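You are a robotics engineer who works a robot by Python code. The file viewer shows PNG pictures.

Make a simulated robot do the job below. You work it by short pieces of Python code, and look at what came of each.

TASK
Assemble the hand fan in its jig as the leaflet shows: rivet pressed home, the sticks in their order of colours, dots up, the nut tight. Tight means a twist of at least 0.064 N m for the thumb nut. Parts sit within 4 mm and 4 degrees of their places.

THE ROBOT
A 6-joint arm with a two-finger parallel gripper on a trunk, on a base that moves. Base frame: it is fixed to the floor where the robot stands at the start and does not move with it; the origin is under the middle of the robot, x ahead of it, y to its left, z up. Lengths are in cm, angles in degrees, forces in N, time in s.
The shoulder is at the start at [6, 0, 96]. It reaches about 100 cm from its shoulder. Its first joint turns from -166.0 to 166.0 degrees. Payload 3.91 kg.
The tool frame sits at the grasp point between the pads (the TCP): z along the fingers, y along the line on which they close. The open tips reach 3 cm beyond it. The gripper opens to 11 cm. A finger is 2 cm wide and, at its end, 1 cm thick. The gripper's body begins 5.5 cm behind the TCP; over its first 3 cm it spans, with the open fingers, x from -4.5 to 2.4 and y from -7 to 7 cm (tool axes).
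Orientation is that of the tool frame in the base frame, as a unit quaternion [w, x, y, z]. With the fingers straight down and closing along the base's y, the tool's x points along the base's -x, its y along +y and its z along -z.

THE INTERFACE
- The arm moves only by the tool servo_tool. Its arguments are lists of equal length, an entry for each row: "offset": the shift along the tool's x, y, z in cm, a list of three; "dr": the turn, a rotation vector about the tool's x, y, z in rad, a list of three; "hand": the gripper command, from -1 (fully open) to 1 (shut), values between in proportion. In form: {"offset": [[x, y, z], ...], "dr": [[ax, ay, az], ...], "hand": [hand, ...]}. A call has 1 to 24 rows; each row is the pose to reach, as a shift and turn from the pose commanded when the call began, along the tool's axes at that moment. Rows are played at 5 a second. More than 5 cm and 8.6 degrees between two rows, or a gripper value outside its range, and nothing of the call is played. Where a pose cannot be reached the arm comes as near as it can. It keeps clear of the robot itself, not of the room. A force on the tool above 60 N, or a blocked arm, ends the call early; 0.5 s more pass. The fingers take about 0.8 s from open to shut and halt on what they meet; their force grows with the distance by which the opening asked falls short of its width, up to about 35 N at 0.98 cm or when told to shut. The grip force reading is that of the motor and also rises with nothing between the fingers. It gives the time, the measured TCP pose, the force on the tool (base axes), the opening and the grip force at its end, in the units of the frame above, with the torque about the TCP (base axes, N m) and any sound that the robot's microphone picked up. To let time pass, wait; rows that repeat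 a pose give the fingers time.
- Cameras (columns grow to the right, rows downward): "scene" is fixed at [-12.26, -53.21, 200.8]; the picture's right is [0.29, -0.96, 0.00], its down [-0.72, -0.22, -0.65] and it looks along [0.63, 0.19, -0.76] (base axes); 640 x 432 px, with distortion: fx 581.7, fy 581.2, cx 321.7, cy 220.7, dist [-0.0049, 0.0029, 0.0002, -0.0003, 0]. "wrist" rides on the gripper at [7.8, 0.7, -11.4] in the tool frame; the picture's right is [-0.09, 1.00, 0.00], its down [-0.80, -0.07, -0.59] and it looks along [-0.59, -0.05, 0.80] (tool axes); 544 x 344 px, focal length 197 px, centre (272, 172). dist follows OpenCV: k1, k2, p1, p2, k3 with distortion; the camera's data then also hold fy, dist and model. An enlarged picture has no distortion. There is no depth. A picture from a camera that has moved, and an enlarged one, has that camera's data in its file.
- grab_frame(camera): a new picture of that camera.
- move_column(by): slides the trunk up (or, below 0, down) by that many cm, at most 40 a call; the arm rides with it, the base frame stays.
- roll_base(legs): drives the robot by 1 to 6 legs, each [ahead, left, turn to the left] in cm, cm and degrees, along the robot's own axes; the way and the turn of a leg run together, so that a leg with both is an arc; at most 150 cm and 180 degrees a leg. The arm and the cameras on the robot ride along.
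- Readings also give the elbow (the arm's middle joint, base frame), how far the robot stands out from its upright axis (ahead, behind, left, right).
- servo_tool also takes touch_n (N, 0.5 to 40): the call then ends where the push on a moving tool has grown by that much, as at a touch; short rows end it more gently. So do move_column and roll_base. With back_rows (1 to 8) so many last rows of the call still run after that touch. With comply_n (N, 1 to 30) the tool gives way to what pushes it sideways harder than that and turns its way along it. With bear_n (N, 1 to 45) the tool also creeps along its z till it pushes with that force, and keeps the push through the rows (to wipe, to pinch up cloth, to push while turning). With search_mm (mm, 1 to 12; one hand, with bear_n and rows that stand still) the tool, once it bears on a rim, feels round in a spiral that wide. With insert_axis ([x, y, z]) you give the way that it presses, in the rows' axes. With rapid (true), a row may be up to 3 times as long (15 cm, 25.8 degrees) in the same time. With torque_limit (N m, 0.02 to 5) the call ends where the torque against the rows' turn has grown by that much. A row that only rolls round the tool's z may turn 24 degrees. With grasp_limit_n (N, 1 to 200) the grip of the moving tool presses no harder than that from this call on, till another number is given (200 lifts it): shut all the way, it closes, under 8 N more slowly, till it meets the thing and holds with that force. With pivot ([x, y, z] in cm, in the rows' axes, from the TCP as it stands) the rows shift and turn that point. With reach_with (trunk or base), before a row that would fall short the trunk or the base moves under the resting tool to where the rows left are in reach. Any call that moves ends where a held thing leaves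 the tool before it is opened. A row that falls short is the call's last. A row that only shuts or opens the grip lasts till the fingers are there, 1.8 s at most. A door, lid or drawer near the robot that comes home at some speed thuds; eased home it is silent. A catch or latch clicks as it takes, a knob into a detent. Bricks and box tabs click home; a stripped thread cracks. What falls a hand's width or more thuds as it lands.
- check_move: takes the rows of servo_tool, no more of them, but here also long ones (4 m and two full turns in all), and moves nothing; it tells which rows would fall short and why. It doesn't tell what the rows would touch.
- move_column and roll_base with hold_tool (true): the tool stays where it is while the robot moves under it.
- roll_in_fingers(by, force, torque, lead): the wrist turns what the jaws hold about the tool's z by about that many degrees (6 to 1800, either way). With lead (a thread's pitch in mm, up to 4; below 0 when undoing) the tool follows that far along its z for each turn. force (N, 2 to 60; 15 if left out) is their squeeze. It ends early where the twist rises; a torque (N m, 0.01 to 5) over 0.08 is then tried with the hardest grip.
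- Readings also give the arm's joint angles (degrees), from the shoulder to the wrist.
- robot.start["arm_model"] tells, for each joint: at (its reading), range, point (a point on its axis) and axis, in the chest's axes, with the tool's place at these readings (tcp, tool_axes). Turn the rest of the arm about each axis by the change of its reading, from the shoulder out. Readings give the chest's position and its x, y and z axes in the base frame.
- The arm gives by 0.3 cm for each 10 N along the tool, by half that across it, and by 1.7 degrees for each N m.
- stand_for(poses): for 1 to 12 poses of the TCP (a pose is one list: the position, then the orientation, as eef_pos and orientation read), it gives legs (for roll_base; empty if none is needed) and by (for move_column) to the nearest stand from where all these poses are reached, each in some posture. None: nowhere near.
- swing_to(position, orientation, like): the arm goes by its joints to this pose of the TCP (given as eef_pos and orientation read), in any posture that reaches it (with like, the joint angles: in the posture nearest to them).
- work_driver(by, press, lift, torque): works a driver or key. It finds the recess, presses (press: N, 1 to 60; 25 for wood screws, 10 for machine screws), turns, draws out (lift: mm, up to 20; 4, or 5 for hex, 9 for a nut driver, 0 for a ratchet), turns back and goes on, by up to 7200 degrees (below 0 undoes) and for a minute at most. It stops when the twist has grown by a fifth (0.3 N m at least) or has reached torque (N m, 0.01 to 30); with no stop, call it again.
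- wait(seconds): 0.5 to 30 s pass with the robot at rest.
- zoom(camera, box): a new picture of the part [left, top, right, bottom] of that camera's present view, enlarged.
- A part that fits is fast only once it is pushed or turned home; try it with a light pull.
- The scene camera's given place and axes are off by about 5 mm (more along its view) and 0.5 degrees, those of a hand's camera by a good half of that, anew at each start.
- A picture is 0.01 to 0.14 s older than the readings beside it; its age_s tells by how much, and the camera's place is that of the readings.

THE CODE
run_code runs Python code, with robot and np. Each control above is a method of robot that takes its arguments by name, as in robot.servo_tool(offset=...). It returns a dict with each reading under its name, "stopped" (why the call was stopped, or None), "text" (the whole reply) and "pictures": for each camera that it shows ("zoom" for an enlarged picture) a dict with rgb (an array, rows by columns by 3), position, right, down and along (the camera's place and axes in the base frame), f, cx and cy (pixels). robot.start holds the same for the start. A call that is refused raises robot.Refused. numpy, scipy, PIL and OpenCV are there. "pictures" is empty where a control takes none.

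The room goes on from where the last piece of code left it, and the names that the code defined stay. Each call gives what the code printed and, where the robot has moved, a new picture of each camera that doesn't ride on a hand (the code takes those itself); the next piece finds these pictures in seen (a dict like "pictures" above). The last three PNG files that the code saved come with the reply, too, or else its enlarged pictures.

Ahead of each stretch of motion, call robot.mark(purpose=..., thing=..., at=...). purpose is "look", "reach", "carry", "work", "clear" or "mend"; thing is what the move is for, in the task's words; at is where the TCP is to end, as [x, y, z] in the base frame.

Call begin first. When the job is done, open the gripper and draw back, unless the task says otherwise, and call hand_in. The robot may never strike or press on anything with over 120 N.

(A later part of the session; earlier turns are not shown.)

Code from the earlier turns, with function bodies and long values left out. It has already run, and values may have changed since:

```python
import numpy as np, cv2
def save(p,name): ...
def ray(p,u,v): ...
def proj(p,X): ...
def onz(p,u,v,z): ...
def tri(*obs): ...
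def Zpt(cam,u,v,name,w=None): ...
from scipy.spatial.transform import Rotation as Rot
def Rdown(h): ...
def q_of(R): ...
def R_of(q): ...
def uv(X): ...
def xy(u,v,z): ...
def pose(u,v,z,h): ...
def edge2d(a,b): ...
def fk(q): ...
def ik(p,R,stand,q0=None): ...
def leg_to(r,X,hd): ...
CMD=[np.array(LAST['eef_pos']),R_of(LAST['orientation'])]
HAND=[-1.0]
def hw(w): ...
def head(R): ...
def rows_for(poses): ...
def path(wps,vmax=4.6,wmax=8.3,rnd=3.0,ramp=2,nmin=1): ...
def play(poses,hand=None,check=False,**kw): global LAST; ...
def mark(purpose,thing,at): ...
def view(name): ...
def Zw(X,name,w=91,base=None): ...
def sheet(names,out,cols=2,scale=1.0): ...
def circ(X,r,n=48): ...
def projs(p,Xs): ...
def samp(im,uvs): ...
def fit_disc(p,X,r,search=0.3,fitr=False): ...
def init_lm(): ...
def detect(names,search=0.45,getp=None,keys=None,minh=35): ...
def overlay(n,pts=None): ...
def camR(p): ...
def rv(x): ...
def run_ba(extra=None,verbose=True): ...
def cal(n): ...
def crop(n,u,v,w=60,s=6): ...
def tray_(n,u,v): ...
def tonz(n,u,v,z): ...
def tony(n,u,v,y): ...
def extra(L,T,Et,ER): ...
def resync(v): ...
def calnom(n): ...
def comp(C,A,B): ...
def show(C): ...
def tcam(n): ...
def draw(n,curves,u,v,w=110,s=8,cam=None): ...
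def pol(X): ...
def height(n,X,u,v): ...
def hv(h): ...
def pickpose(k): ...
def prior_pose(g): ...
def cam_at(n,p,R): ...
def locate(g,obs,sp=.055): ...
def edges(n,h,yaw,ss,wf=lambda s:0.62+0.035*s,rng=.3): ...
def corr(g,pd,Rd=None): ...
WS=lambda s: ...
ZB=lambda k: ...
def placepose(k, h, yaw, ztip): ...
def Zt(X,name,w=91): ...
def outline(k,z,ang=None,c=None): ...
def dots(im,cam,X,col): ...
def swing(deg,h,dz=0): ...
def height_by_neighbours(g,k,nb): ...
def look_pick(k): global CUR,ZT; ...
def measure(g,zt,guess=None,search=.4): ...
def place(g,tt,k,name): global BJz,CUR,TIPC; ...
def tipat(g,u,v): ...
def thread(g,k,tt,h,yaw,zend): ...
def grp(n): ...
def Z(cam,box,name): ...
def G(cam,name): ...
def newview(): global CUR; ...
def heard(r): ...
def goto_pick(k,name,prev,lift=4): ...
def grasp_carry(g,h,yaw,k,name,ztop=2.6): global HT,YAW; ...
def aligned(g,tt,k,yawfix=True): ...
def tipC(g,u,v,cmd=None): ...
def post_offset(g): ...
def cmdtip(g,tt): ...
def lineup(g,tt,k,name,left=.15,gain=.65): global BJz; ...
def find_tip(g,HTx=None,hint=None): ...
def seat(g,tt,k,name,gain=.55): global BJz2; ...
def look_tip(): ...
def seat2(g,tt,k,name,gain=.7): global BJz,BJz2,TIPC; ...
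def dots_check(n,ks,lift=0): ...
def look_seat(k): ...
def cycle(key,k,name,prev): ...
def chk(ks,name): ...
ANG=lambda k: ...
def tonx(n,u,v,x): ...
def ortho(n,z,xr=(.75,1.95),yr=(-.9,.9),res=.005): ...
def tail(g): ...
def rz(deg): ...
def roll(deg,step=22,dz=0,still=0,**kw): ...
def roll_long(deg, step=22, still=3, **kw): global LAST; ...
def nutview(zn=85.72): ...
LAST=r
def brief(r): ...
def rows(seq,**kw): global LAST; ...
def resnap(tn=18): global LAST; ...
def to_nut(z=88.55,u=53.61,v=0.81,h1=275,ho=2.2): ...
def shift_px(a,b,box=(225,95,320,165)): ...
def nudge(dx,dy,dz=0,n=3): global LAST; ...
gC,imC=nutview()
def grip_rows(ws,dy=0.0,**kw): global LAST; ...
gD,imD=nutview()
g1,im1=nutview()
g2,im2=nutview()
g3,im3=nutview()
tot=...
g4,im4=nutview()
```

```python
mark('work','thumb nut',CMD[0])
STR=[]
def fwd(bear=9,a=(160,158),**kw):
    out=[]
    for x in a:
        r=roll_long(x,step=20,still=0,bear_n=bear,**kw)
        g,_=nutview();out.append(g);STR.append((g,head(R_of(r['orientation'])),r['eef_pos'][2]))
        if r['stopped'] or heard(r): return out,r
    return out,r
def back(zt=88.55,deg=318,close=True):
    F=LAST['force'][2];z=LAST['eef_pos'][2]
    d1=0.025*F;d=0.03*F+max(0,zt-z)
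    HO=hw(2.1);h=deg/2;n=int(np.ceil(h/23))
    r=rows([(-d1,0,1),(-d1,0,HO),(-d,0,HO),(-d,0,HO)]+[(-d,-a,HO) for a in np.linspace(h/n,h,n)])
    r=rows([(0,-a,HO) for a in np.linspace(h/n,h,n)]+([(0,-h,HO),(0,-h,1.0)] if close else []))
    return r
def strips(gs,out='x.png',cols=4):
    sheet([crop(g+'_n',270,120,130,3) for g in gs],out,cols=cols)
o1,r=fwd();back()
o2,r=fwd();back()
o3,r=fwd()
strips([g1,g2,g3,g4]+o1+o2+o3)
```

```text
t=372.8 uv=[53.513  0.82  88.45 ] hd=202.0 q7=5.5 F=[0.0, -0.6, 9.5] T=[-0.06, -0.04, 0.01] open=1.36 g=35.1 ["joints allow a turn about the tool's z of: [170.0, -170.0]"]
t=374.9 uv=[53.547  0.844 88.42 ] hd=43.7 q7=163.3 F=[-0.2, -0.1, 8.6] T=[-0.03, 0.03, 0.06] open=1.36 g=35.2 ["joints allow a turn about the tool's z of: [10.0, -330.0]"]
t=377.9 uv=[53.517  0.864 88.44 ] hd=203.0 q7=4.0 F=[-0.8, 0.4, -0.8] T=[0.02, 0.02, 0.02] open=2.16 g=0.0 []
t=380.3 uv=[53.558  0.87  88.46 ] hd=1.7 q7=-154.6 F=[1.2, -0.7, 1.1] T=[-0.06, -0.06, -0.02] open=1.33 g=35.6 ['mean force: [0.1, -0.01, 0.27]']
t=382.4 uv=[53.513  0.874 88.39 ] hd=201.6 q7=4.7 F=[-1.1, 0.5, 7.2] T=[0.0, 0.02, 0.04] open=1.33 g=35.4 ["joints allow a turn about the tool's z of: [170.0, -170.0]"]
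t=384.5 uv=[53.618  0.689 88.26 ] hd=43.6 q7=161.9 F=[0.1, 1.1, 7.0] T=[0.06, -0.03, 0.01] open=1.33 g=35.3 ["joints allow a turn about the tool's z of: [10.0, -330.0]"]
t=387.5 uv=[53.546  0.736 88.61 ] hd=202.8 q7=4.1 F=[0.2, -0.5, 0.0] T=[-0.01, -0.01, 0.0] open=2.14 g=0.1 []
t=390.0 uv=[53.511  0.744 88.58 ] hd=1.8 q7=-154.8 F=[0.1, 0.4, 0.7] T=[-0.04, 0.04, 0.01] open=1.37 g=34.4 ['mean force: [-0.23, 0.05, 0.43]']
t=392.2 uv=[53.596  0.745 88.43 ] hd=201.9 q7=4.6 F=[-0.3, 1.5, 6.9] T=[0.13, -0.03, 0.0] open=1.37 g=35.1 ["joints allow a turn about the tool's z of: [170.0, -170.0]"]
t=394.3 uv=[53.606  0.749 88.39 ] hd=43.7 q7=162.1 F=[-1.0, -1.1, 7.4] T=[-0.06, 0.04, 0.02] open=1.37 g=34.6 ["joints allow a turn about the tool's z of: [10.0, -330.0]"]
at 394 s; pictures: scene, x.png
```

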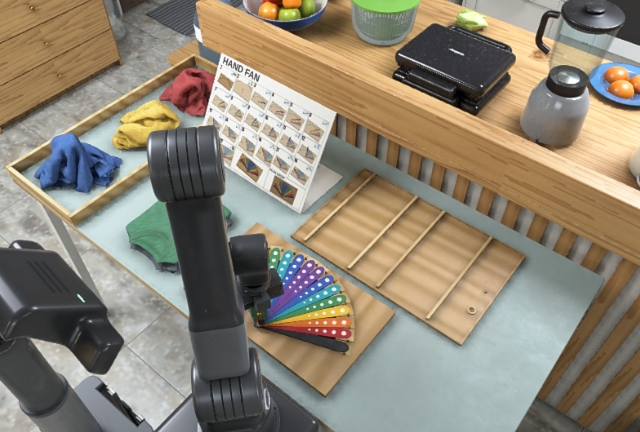

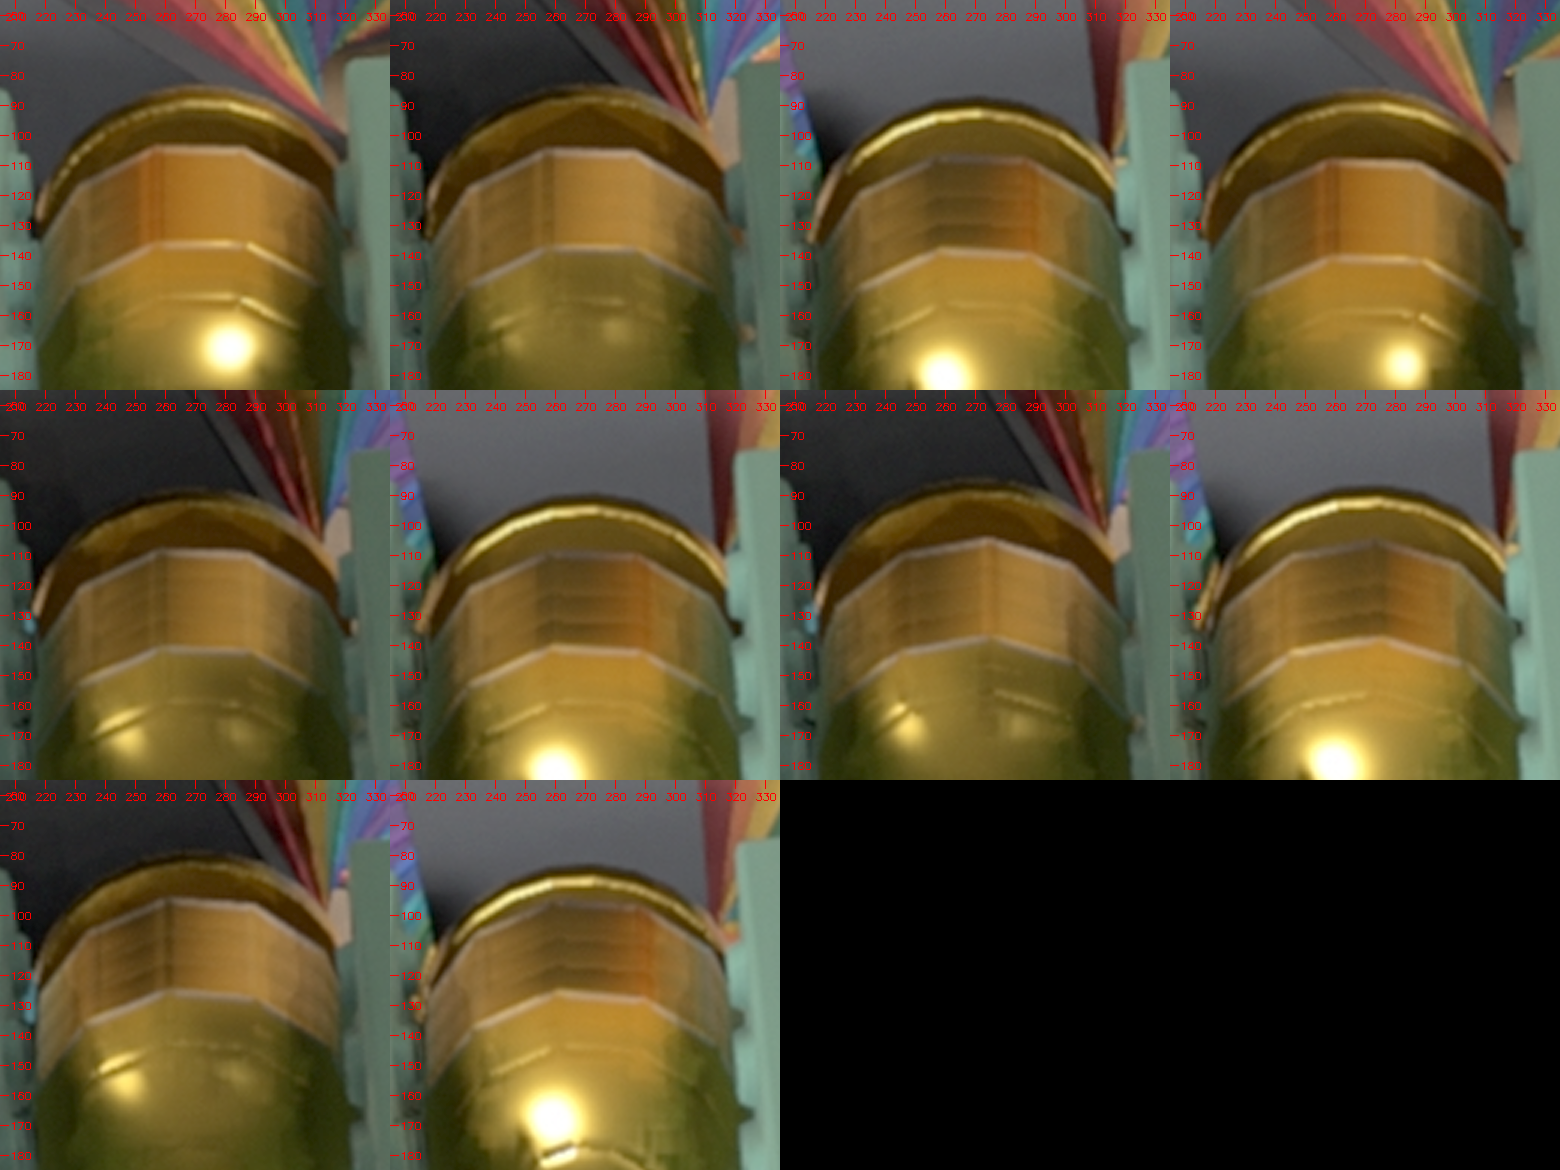

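```python
back(zt=88.5)
o4,r=fwd(bear=10)
if not heard(r):
    back(zt=88.5)
    o5,r=fwd(bear=10)
else: o5=[]
strips(o2+o3+o4+o5)
```

```text
t=397.2 uv=[53.637  0.75  88.41 ] hd=203.0 q7=3.7 F=[0.6, -0.5, -0.5] T=[-0.04, 0.01, -0.01] open=2.14 g=0.1 []
t=399.8 uv=[53.786  0.755 88.53 ] hd=1.9 q7=-155.9 F=[-0.4, 1.3, 0.8] T=[0.06, 0.02, 0.0] open=1.34 g=35.0 ['mean force: [-0.31, 0.09, 0.26]']
t=401.9 uv=[53.694  0.687 88.41 ] hd=201.8 q7=3.3 F=[-1.0, 1.8, 9.9] T=[0.03, 0.11, 0.03] open=1.32 g=35.2 ["joints allow a turn about the tool's z of: [170.0, -170.0]"]
t=404.0 uv=[53.648  0.722 88.38 ] hd=43.9 q7=162.8 F=[-1.2, 0.5, 9.5] T=[-0.09, 0.1, -0.01] open=1.36 g=35.1 ["joints allow a turn about the tool's z of: [10.0, -330.0]"]
t=406.8 uv=[53.55   0.673 88.56 ] hd=203.0 q7=2.9 F=[0.2, -0.5, 0.1] T=[0.0, 0.01, 0.01] open=2.15 g=0.0 []
t=409.5 uv=[53.509  0.721 88.42 ] hd=1.9 q7=-155.6 F=[1.1, -0.1, 0.6] T=[-0.03, -0.01, -0.04] open=1.35 g=35.0 ['mean force: [0.22, -0.24, -0.21]']
t=411.8 uv=[53.663  0.685 88.6  ] hd=201.6 q7=5.0 F=[-0.7, 0.5, 6.4] T=[0.12, -0.02, 0.0] open=1.35 g=34.9 ["joints allow a turn about the tool's z of: [170.0, -170.0]"]
t=413.9 uv=[53.691  0.642 88.31 ] hd=43.8 q7=161.3 F=[-0.9, 1.3, 10.5] T=[0.11, 0.11, -0.02] open=1.34 g=35.3 ["joints allow a turn about the tool's z of: [10.0, -330.0]"]
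at 414 s; pictures: scene, x.png
```

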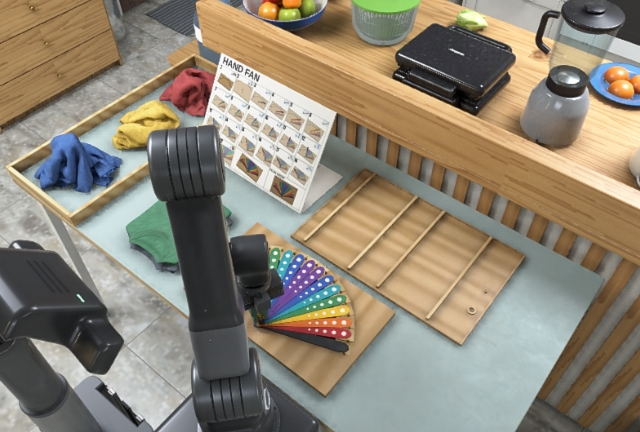

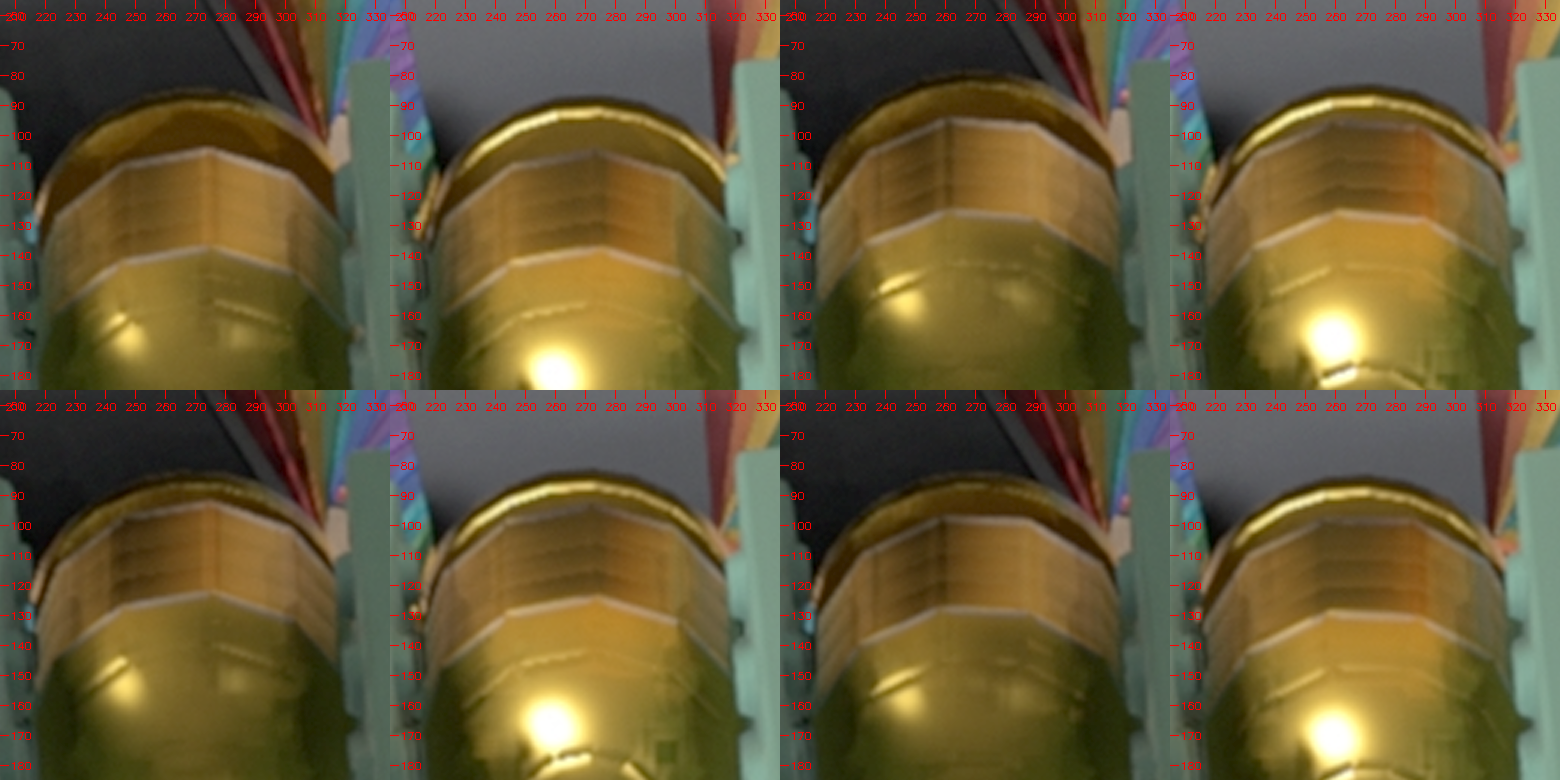

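```python
F=LAST['force'][2];z=LAST['eef_pos'][2]
d1=0.025*F;d=0.03*F+0.15;HO=hw(2.3)
r=rows([(-d1,0,1),(-d1,0,HO),(-d,0,HO),(-d,0,HO)]+[(-d,-a,HO) for a in np.linspace(46/2,46,2)])
ga,ia=nutview()
r=rows([(0,-a,HO) for a in np.linspace(90/4,90,4)]);gb,ib=nutview()
r=rows([(0,-a,HO) for a in np.linspace(90/4,90,4)]);gc,ic=nutview()
r=rows([(0,-a,HO) for a in np.linspace(90/4,90,4)]);gd,id_=nutview()
sheet([crop(g+'_n',270,160,200,4) for g in (ga,gb,gc,gd)],'x.png')
```

```text
t=415.9 uv=[53.547  0.597 88.49 ] hd=90.2 q7=116.7 F=[-1.3, -0.7, 0.5] T=[0.05, 0.04, -0.04] open=2.35 g=0.1 []
t=417.1 uv=[53.643  0.709 88.47 ] hd=180.0 q7=26.8 F=[0.7, -1.1, 1.4] T=[0.02, 0.01, 0.01] open=2.35 g=0.1 []
t=418.2 uv=[53.592  0.7   88.5  ] hd=269.8 q7=-63.5 F=[-0.9, -0.2, 0.0] T=[0.03, -0.02, 0.01] open=2.35 g=0.0 []
t=419.5 uv=[53.791  0.768 88.58 ] hd=359.9 q7=-153.0 F=[0.5, -0.6, 0.7] T=[-0.02, -0.04, 0.0] open=2.35 g=0.0 []
at 419 s; pictures: scene, x.png
```

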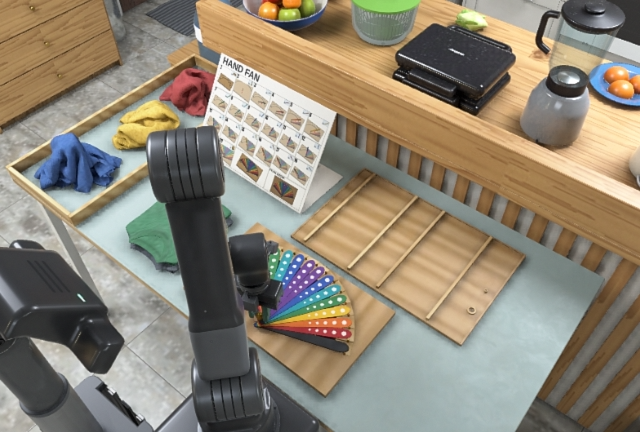

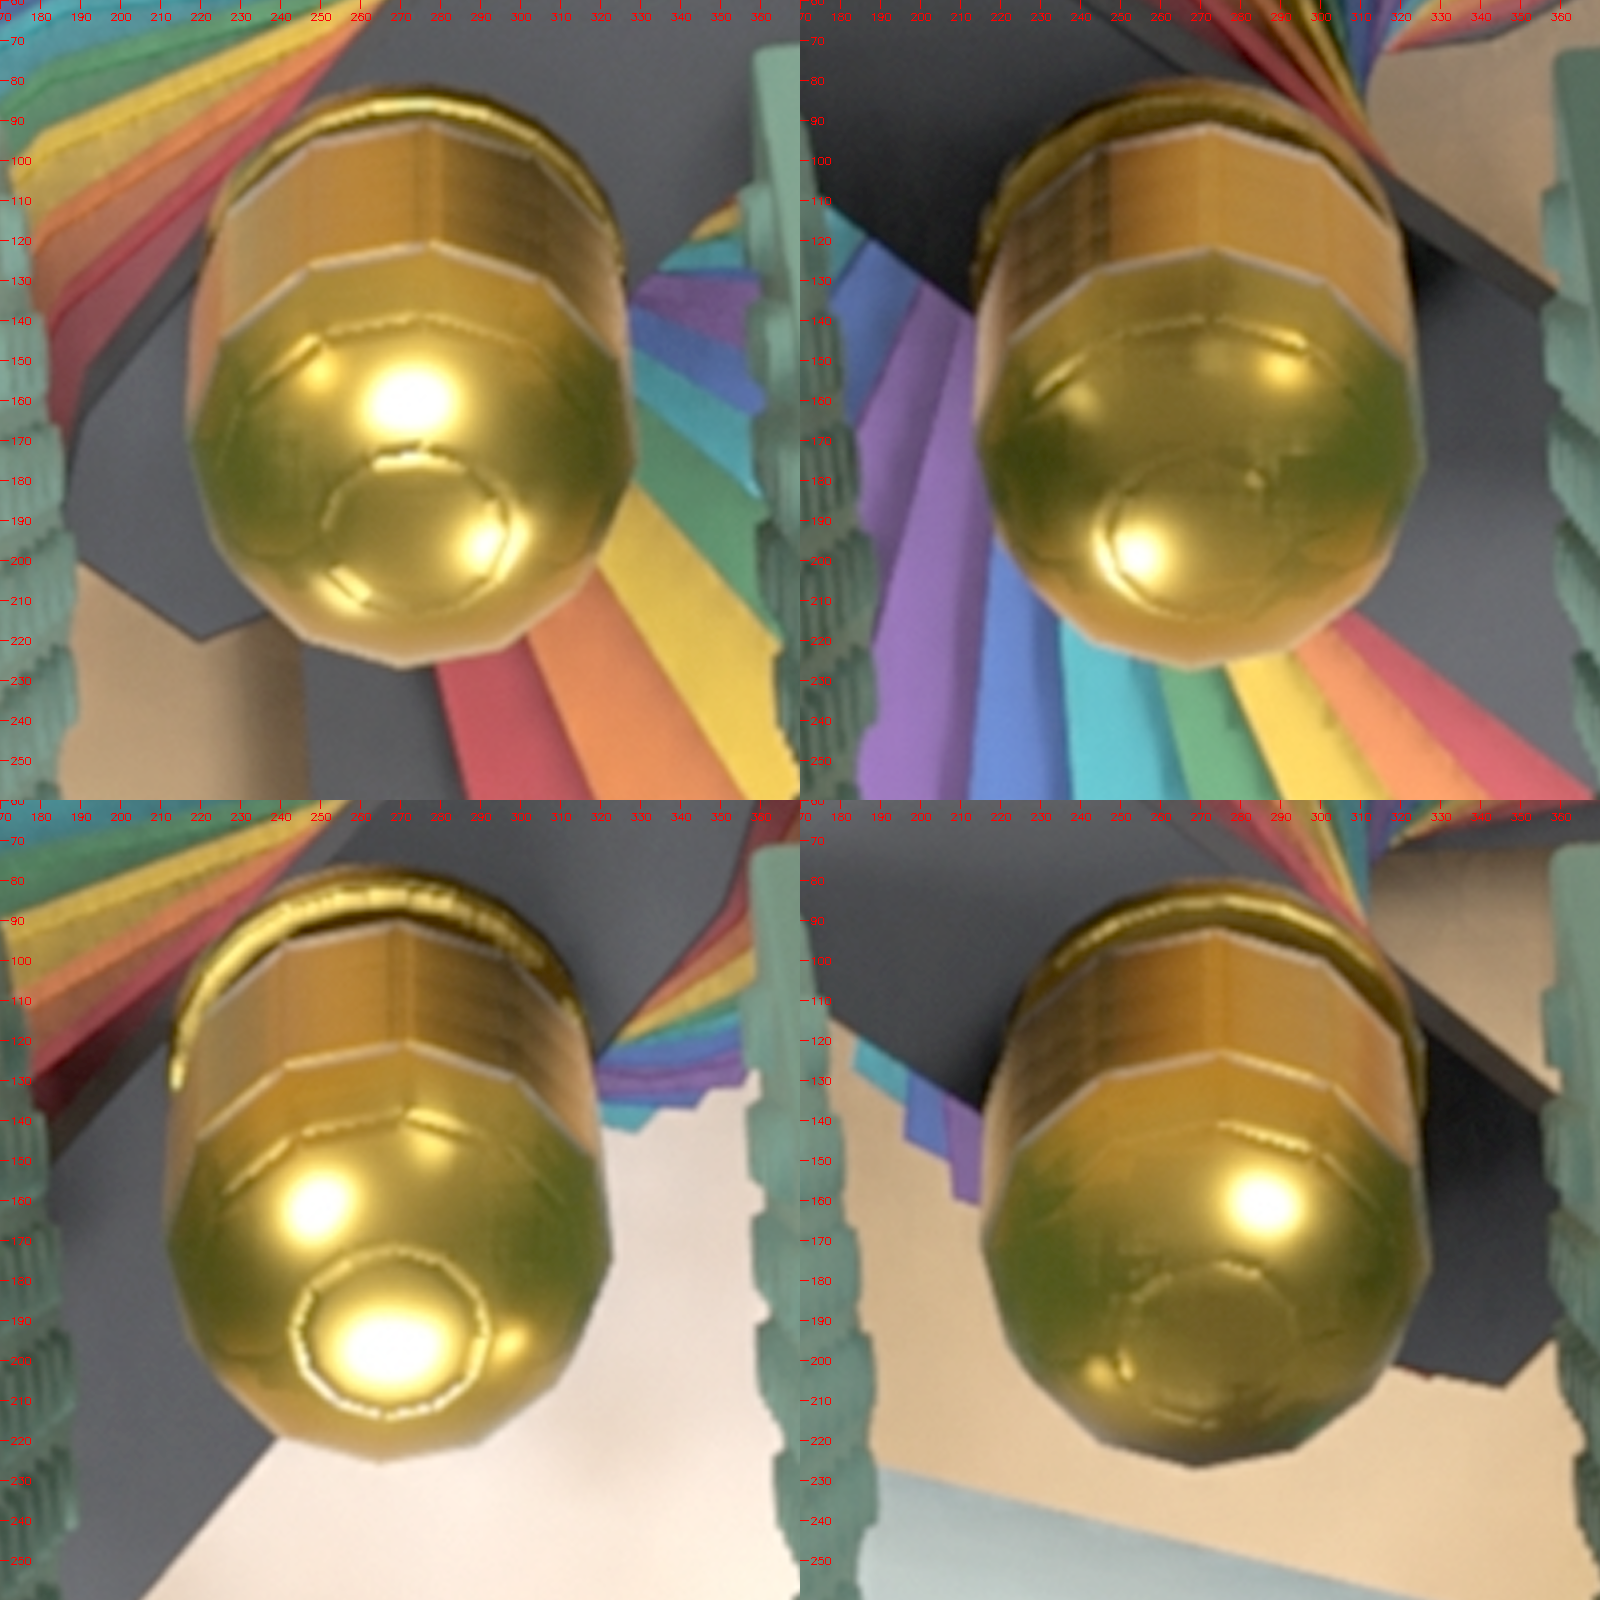

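```python
OP=[]
def close_(dz=0.0):
    return rows([(dz,0,HAND[0]),(dz,0,1.0)]) if dz else rows([(0,0,1.0)])
def back2(up=0.05,deg=318):
    F=LAST['force'][2]
    d1=0.025*F;d=0.03*F+up
    HO=hw(2.2);h=deg/2;n=int(np.ceil(h/23))
    r=rows([(-d1,0,1),(-d1,0,HO),(-d,0,HO),(-d,0,HO)]+[(-d,-a,HO) for a in np.linspace(h/n,h,n)]);g,_=nutview();OP.append(g)
    r=rows([(0,-a,HO) for a in np.linspace(h/n,h,n)]);g,_=nutview();OP.append(g)
    return r
close_(0.05)
o,r=fwd(bear=10,a=(160,156),torque_limit=0.07)
if not r['stopped']:
    back2();close_()
    o,r=fwd(bear=10,torque_limit=0.07)
    if not r['stopped']: back2()
strips([gb,gd]+OP,cols=2)
```

```text
t=420.2 uv=[53.748  0.687 88.58 ] hd=359.8 q7=-153.1 F=[0.9, 0.3, -0.4] T=[0.03, -0.03, -0.02] open=1.31 g=35.3 []
t=423.5 uv=[53.693  0.718 88.53 ] hd=199.9 q7=5.5 F=[-1.5, 1.0, 9.9] T=[0.05, 0.08, 0.03] open=1.31 g=35.2 ["joints allow a turn about the tool's z of: [160.0, -180.0]"]
t=426.4 uv=[53.68   0.724 88.51 ] hd=44.2 q7=161.3 F=[-1.1, 0.8, 10.8] T=[0.03, 0.06, 0.03] open=1.31 g=34.7 ["joints allow a turn about the tool's z of: [10.0, -330.0]"]
t=429.4 uv=[53.55   0.673 88.66 ] hd=203.0 q7=3.0 F=[0.1, -0.1, -0.2] T=[-0.04, 0.0, 0.01] open=2.25 g=0.0 []
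t=431.3 uv=[53.838  0.84  88.51 ] hd=2.1 q7=-156.6 F=[0.1, 0.3, -1.5] T=[0.02, -0.01, 0.03] open=2.25 g=0.0 []
t=432.0 uv=[53.741  0.651 88.7  ] hd=1.6 q7=-156.4 F=[-0.5, 0.6, 1.4] T=[0.02, 0.0, 0.04] open=1.36 g=35.1 ['mean force: [0.1, 0.34, 0.67]']
t=435.7 uv=[53.633  0.706 88.47 ] hd=201.9 q7=4.2 F=[-1.1, 1.0, 9.2] T=[0.11, 0.06, 0.06] open=1.35 g=34.6 ["joints allow a turn about the tool's z of: [170.0, -170.0]"]
t=439.4 uv=[53.687  0.652 88.55 ] hd=43.8 q7=161.0 F=[-1.7, 1.2, 10.7] T=[0.04, 0.15, 0.03] open=1.35 g=35.0 ["joints allow a turn about the tool's z of: [10.0, -330.0]"]
t=442.4 uv=[53.692  0.611 88.63 ] hd=202.8 q7=3.6 F=[0.3, 0.1, -0.6] T=[-0.03, 0.02, 0.02] open=2.24 g=0.1 []
t=444.2 uv=[53.819  0.618 88.66 ] hd=2.2 q7=-155.8 F=[-0.1, 0.1, 0.2] T=[0.01, 0.0, 0.0] open=2.24 g=0.1 []
at 444 s; pictures: scene, x.png
```

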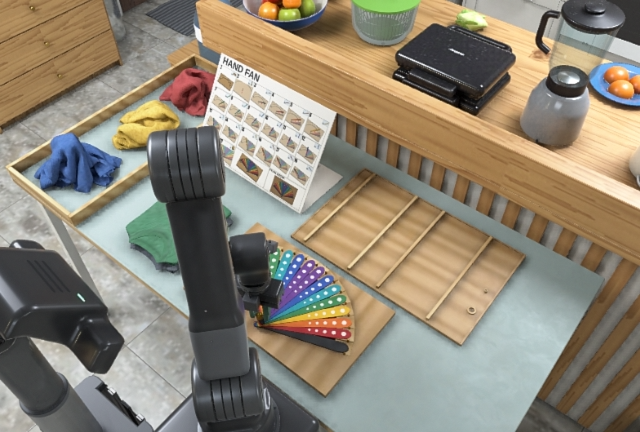

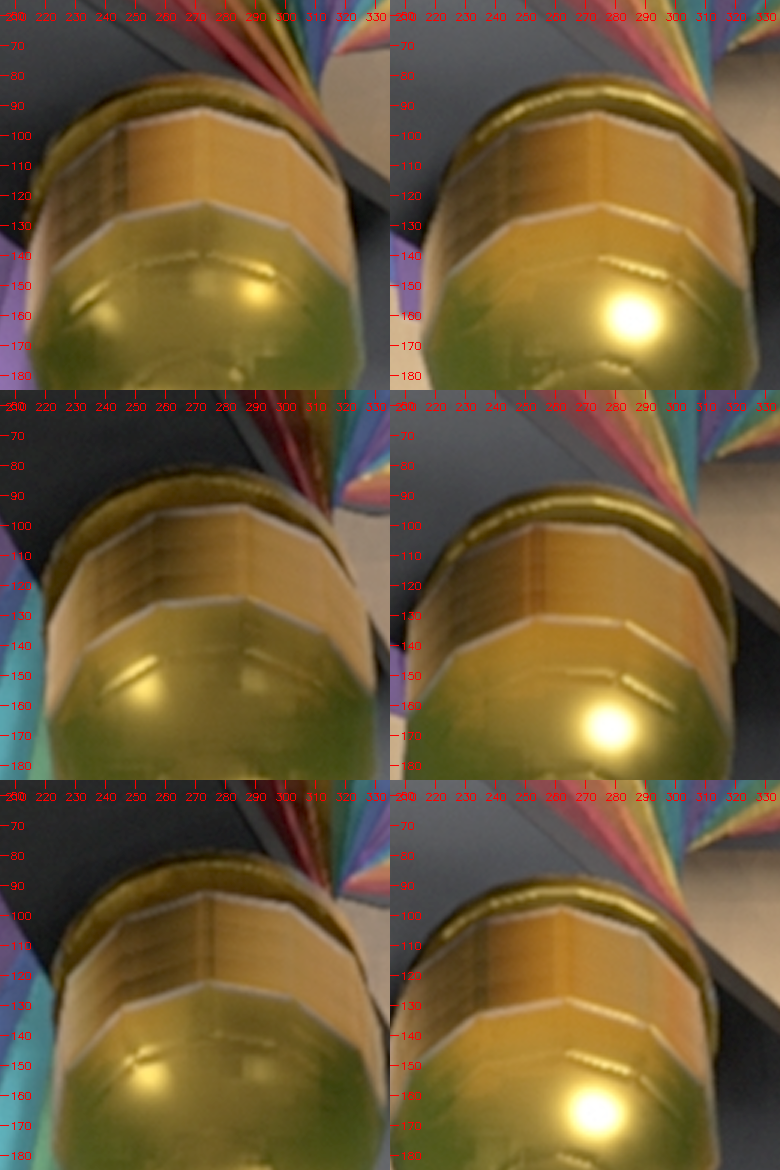

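```python
CMD[0]=xy(53.70,0.70,88.6);CMD[1]=Rdown(2.0)
r=resnap()
g=newview()
Z('wrist',[110,140,201,198],'w_side')
Z('wrist',[120,60,420,260],'w_now')
```

```text
t=446.1 n=9 uv=[56.559 -7.868 85.39 ] hd=350.7 err=[ 0.203 -0.127 -0.16 ] rot=[ 0.123  0.105 -0.289] F=[1.0, 0.8, 0.4] T=[0.01, 0.0, 0.01] open=0.0 g=24.9 cz=103.03 []
t=448.3 uv=[56.23  -7.934 84.99 ] hd=350.7 q7=-164.8 F=[0.1, 0.8, 2.1] T=[0.0, -0.02, 0.01] open=0.0 g=24.8 ['heard: snap', "stopped in row 8: the force on the tool changed by as much as was asked; the commanded pose now lies on the row's line, as far along as the tool got"]
at 448 s; pictures: scene, 802_zoom.png, 803_zoom.png
```

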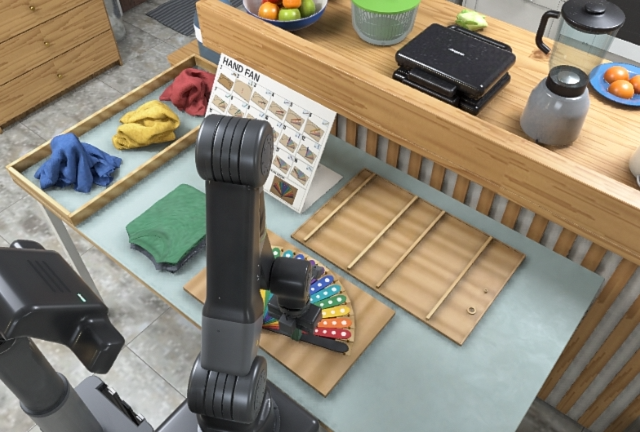

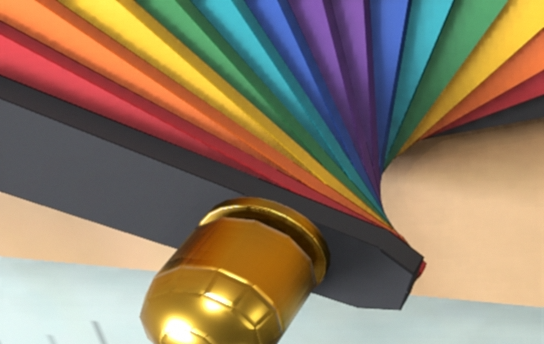

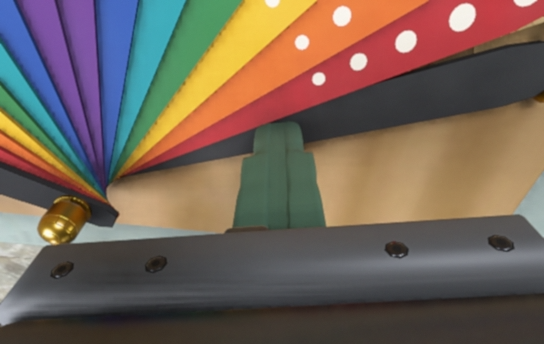

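```python
r=to_nut(z=88.42,u=53.57,v=0.83,ho=2.4)
gA,imA=nutview()
mark('work','thumb nut',CMD[0])
r=roll_long(-88,step=20,still=2)
gB,imB=nutview()
sheet([crop(g+'_n',270,160,200,4) for g in (gA,gB)],'x.png')
```

```text
t=452.1 n=19 uv=[53.593  0.754 88.54 ] hd=274.8 err=[-0.007 -0.079  0.12 ] rot=[-0.261  0.394 -0.218] F=[0.0, 0.3, -0.1] T=[-0.02, 0.02, 0.01] open=2.42 g=0.0 cz=103.02 []
t=453.6 uv=[53.538  0.948 88.53 ] hd=3.0 q7=-155.7 F=[0.5, 0.5, 0.6] T=[-0.02, -0.05, 0.0] open=2.42 g=0.0 ['mean force: [0.16, 0.0, 0.56]', "joints allow a turn about the tool's z of: [330.0, -10.0]"]
at 454 s; pictures: scene, x.png
```

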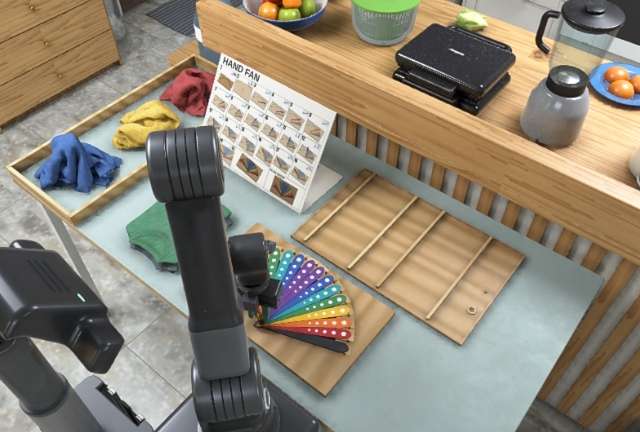

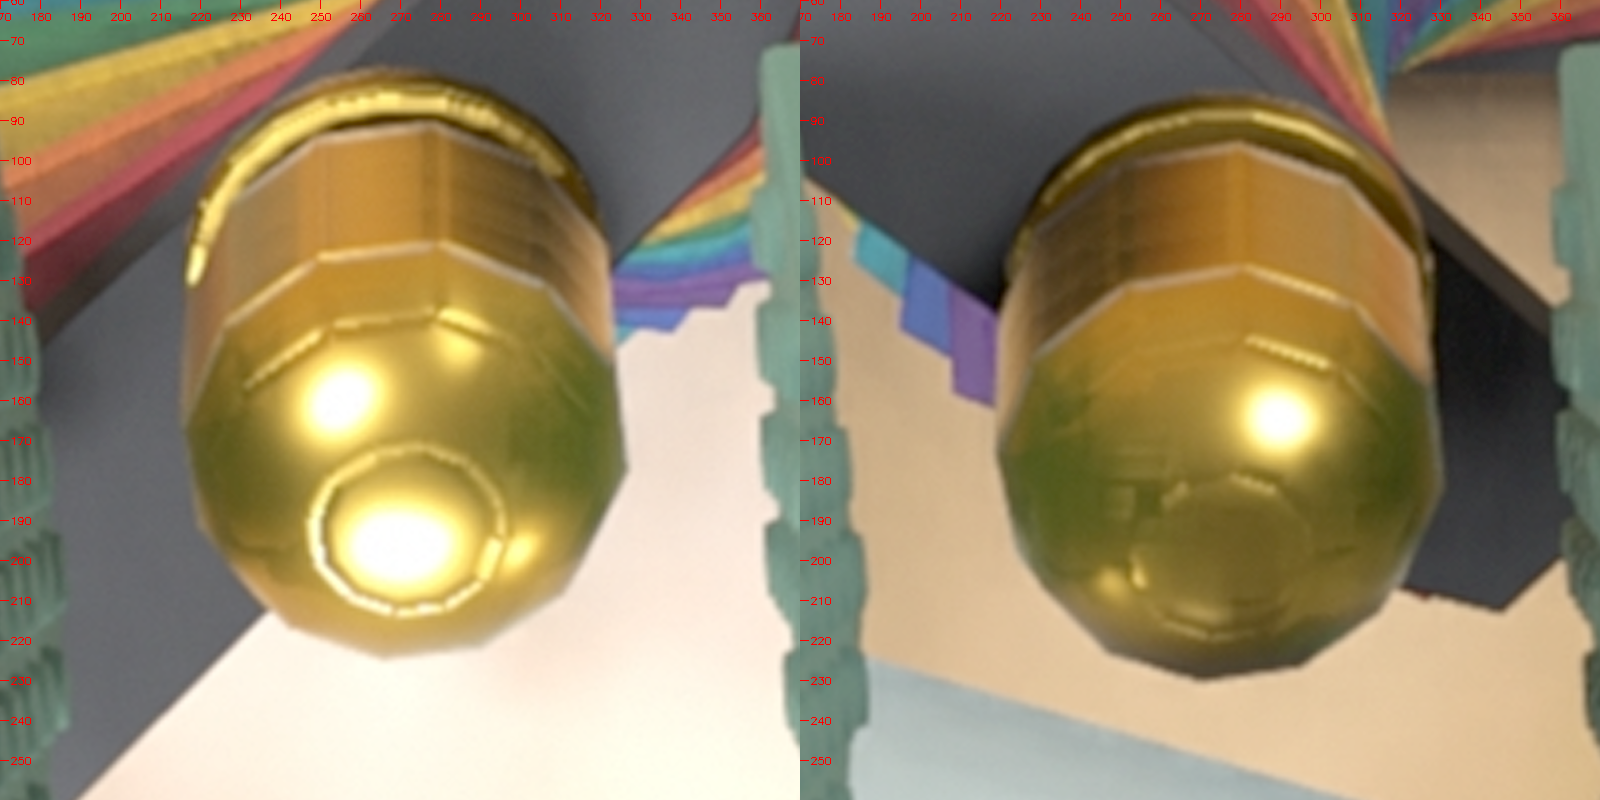

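```python
dx,dy=-0.012,0.057
n=4
r=robot.servo_tool(offset=[[dx,dy,0]]*n,dr=[[0,0,np.radians(a)] for a in (7,14,19.8,19.8)],hand=[hw(1.85)]*n);LAST=r;HAND[0]=hw(1.85);brief(r)
CMD[0]=CMD[0]+CMD[1]@np.array([dx,dy,0]);CMD[1]=CMD[1]@rz(19.8)
gC,imC=nutview()
sheet([crop(gC+'_n',270,160,150,8)],'x.png',cols=1)
```

```text
t=454.9 uv=[53.612  0.815 88.53 ] hd=343.1 q7=-136.4 F=[0.3, 0.2, 1.5] T=[-0.03, -0.01, 0.04] open=1.81 g=0.2 []
at 455 s; pictures: scene, x.png
```

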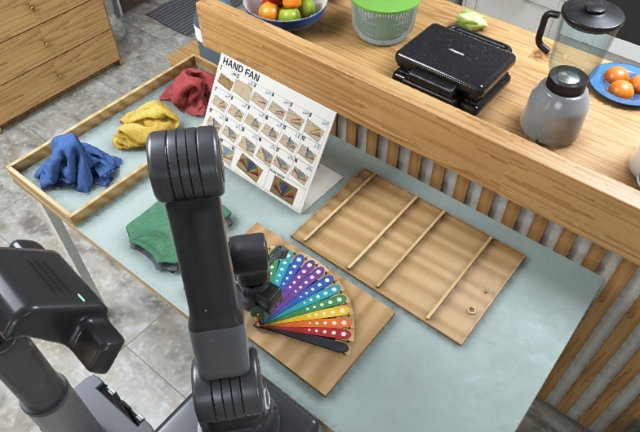

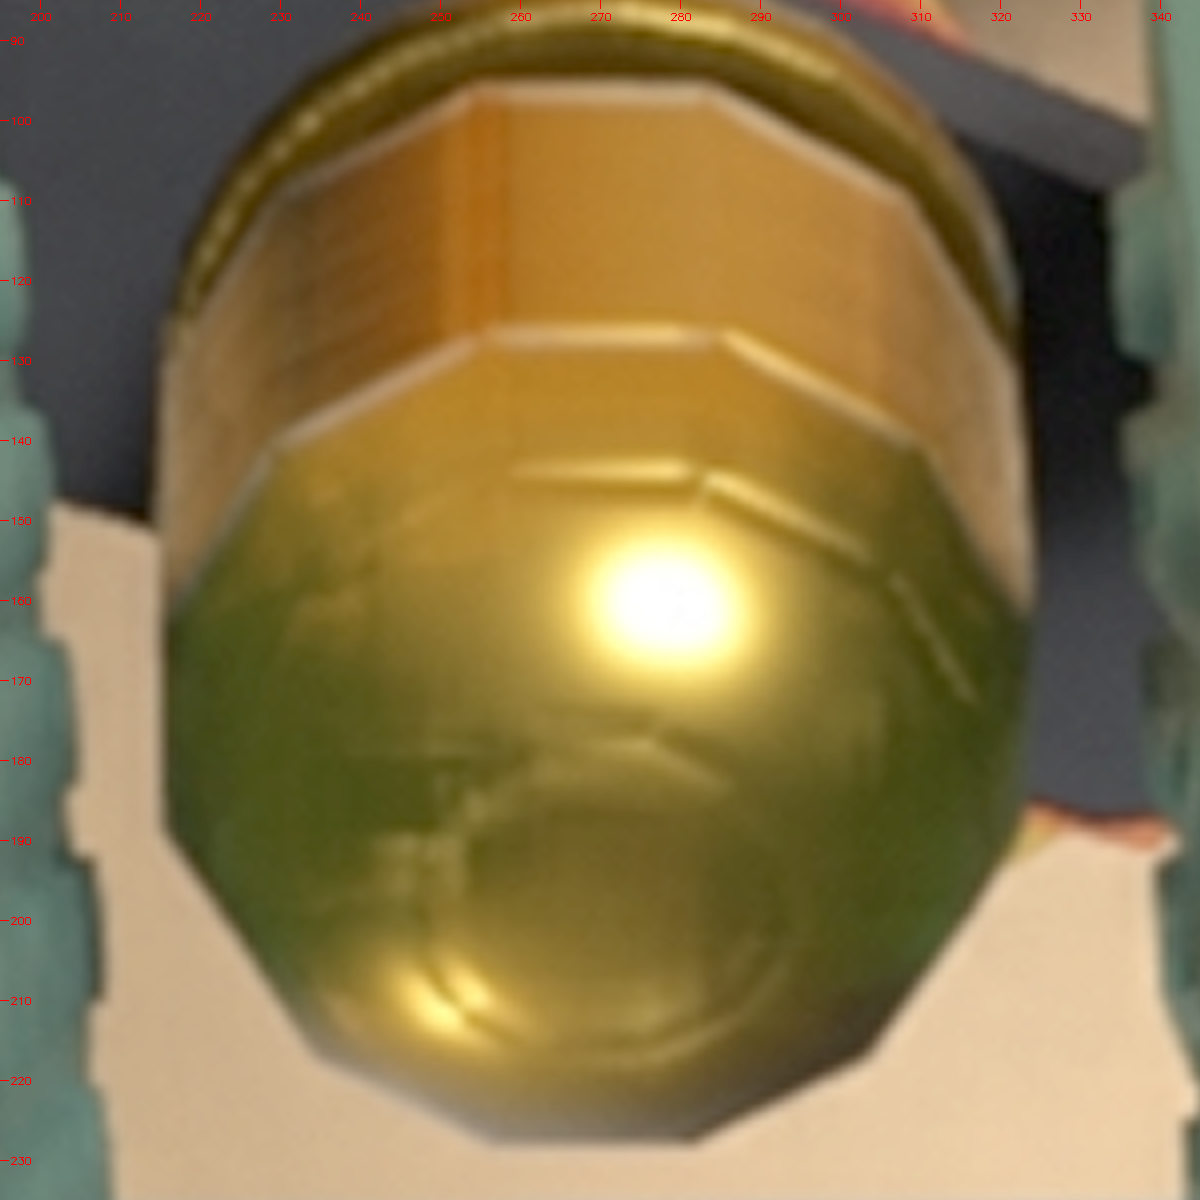

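```python
dy=-0.017
r=robot.servo_tool(offset=[[0,dy,0]]*6,dr=[[0,0,np.radians(5)]]*6,hand=[hw(1.85)]*2+[hw(1.46)]*4);LAST=r;HAND[0]=hw(1.46);brief(r)
CMD[0]=CMD[0]+CMD[1]@np.array([0,dy,0]);CMD[1]=CMD[1]@rz(5)
gD,_=nutview()
sheet([crop(gD+'_n',270,160,150,8)],'x.png',cols=1)
```

```text
t=456.3 uv=[53.638  0.858 88.55 ] hd=338.0 q7=-131.2 F=[1.1, 0.0, -0.4] T=[0.04, 0.01, 0.0] open=1.5 g=0.0 ['mean force: [-0.3, 0.06, 0.19]', 'heard: pop']
at 456 s; pictures: scene, x.png
```

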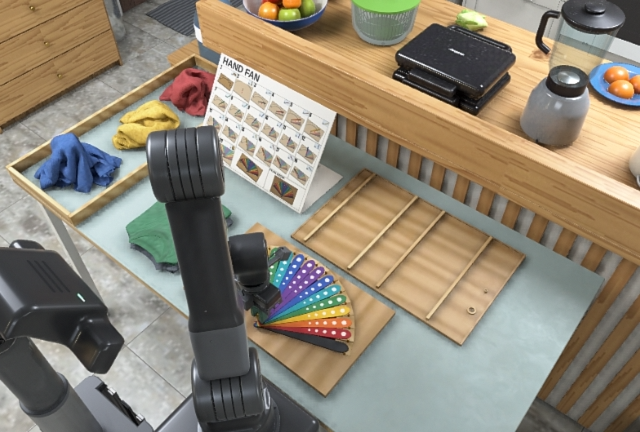

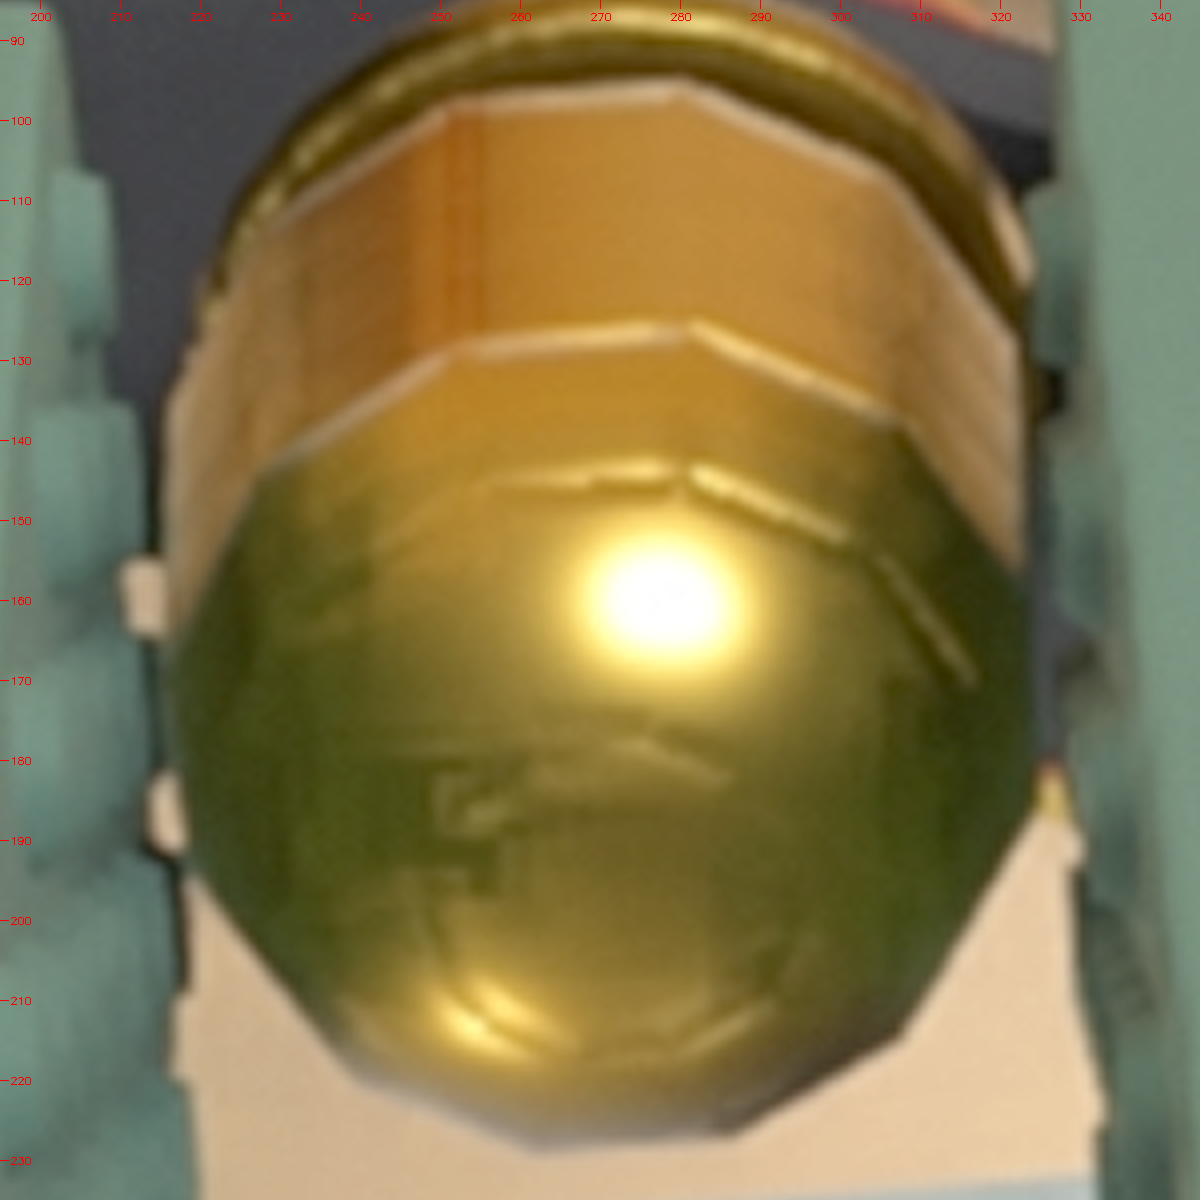

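```python
r=rows([(0,0,1.0)]*2,grasp_limit_n=200)
CMD[0]=xy(53.61,0.81,88.45);CMD[1]=Rdown(338)
S0=np.r_[CMD[0][:2],81.3]
UD=xy(1,0,0)-xy(0,0,0);VD=xy(0,1,0)-xy(0,0,0)
TILT=[0.0]
def lean(dth,dz=0.0,n=5,**kw):
    global LAST
    Rr=Rot.from_rotvec(VD*np.radians(dth)).as_matrix()   # top moves toward +u
    R1=Rr@CMD[1];p1=S0+Rr@(CMD[0]-S0)+R1[:,2]*dz
    off,dr=rows_for([(p1,R1)]*n)
    r=robot.servo_tool(offset=off,dr=dr,hand=[1.0]*n,**kw);LAST=r;brief(r)
    CMD[0]=p1;CMD[1]=R1;TILT[0]+=dth
    F=np.array(r.get('mean force',r['force']));T=np.array(r['ft_torque'])
    print('   tilt',TILT[0],'F uv',np.round([F@UD,F@VD,F[2]],2),'M at socket (u,v)',np.round([(T+np.cross([0,0,.072],F))@a for a in (UD,VD)],3))
    return r
lean(1.5,dz=0.12)
lean(1.5)
gE,_=nutview()
sheet([crop(gE+'_n',270,160,260,4)],'x.png',cols=1)
```

```text
t=457.3 uv=[53.593  0.808 88.52 ] hd=338.1 q7=-131.3 F=[-1.1, 0.8, 1.1] T=[0.06, 0.06, 0.0] open=1.39 g=35.7 ['mean force: [-0.49, 0.13, 0.12]']
t=458.4 uv=[53.904  0.92  88.55 ] hd=338.1 q7=-135.8 F=[-1.5, -0.3, 4.5] T=[-0.02, 0.05, 0.0] open=1.39 g=35.1 ['mean force: [-0.99, -0.28, 3.64]']
   tilt 1.5 F uv [-0.82 -0.62  3.64] M at socket (u,v) [ 0.008 -0.02 ]
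t=459.5 uv=[53.946  0.84  88.56 ] hd=338.1 q7=-138.0 F=[0.4, -0.7, 3.2] T=[-0.11, -0.01, 0.02] open=1.39 g=35.2 ['mean force: [0.28, -1.41, 4.25]']
   tilt 3.0 F uv [ 0.78 -1.21  4.25] M at socket (u,v) [-0.012  0.006]
at 460 s; pictures: scene, x.png
```

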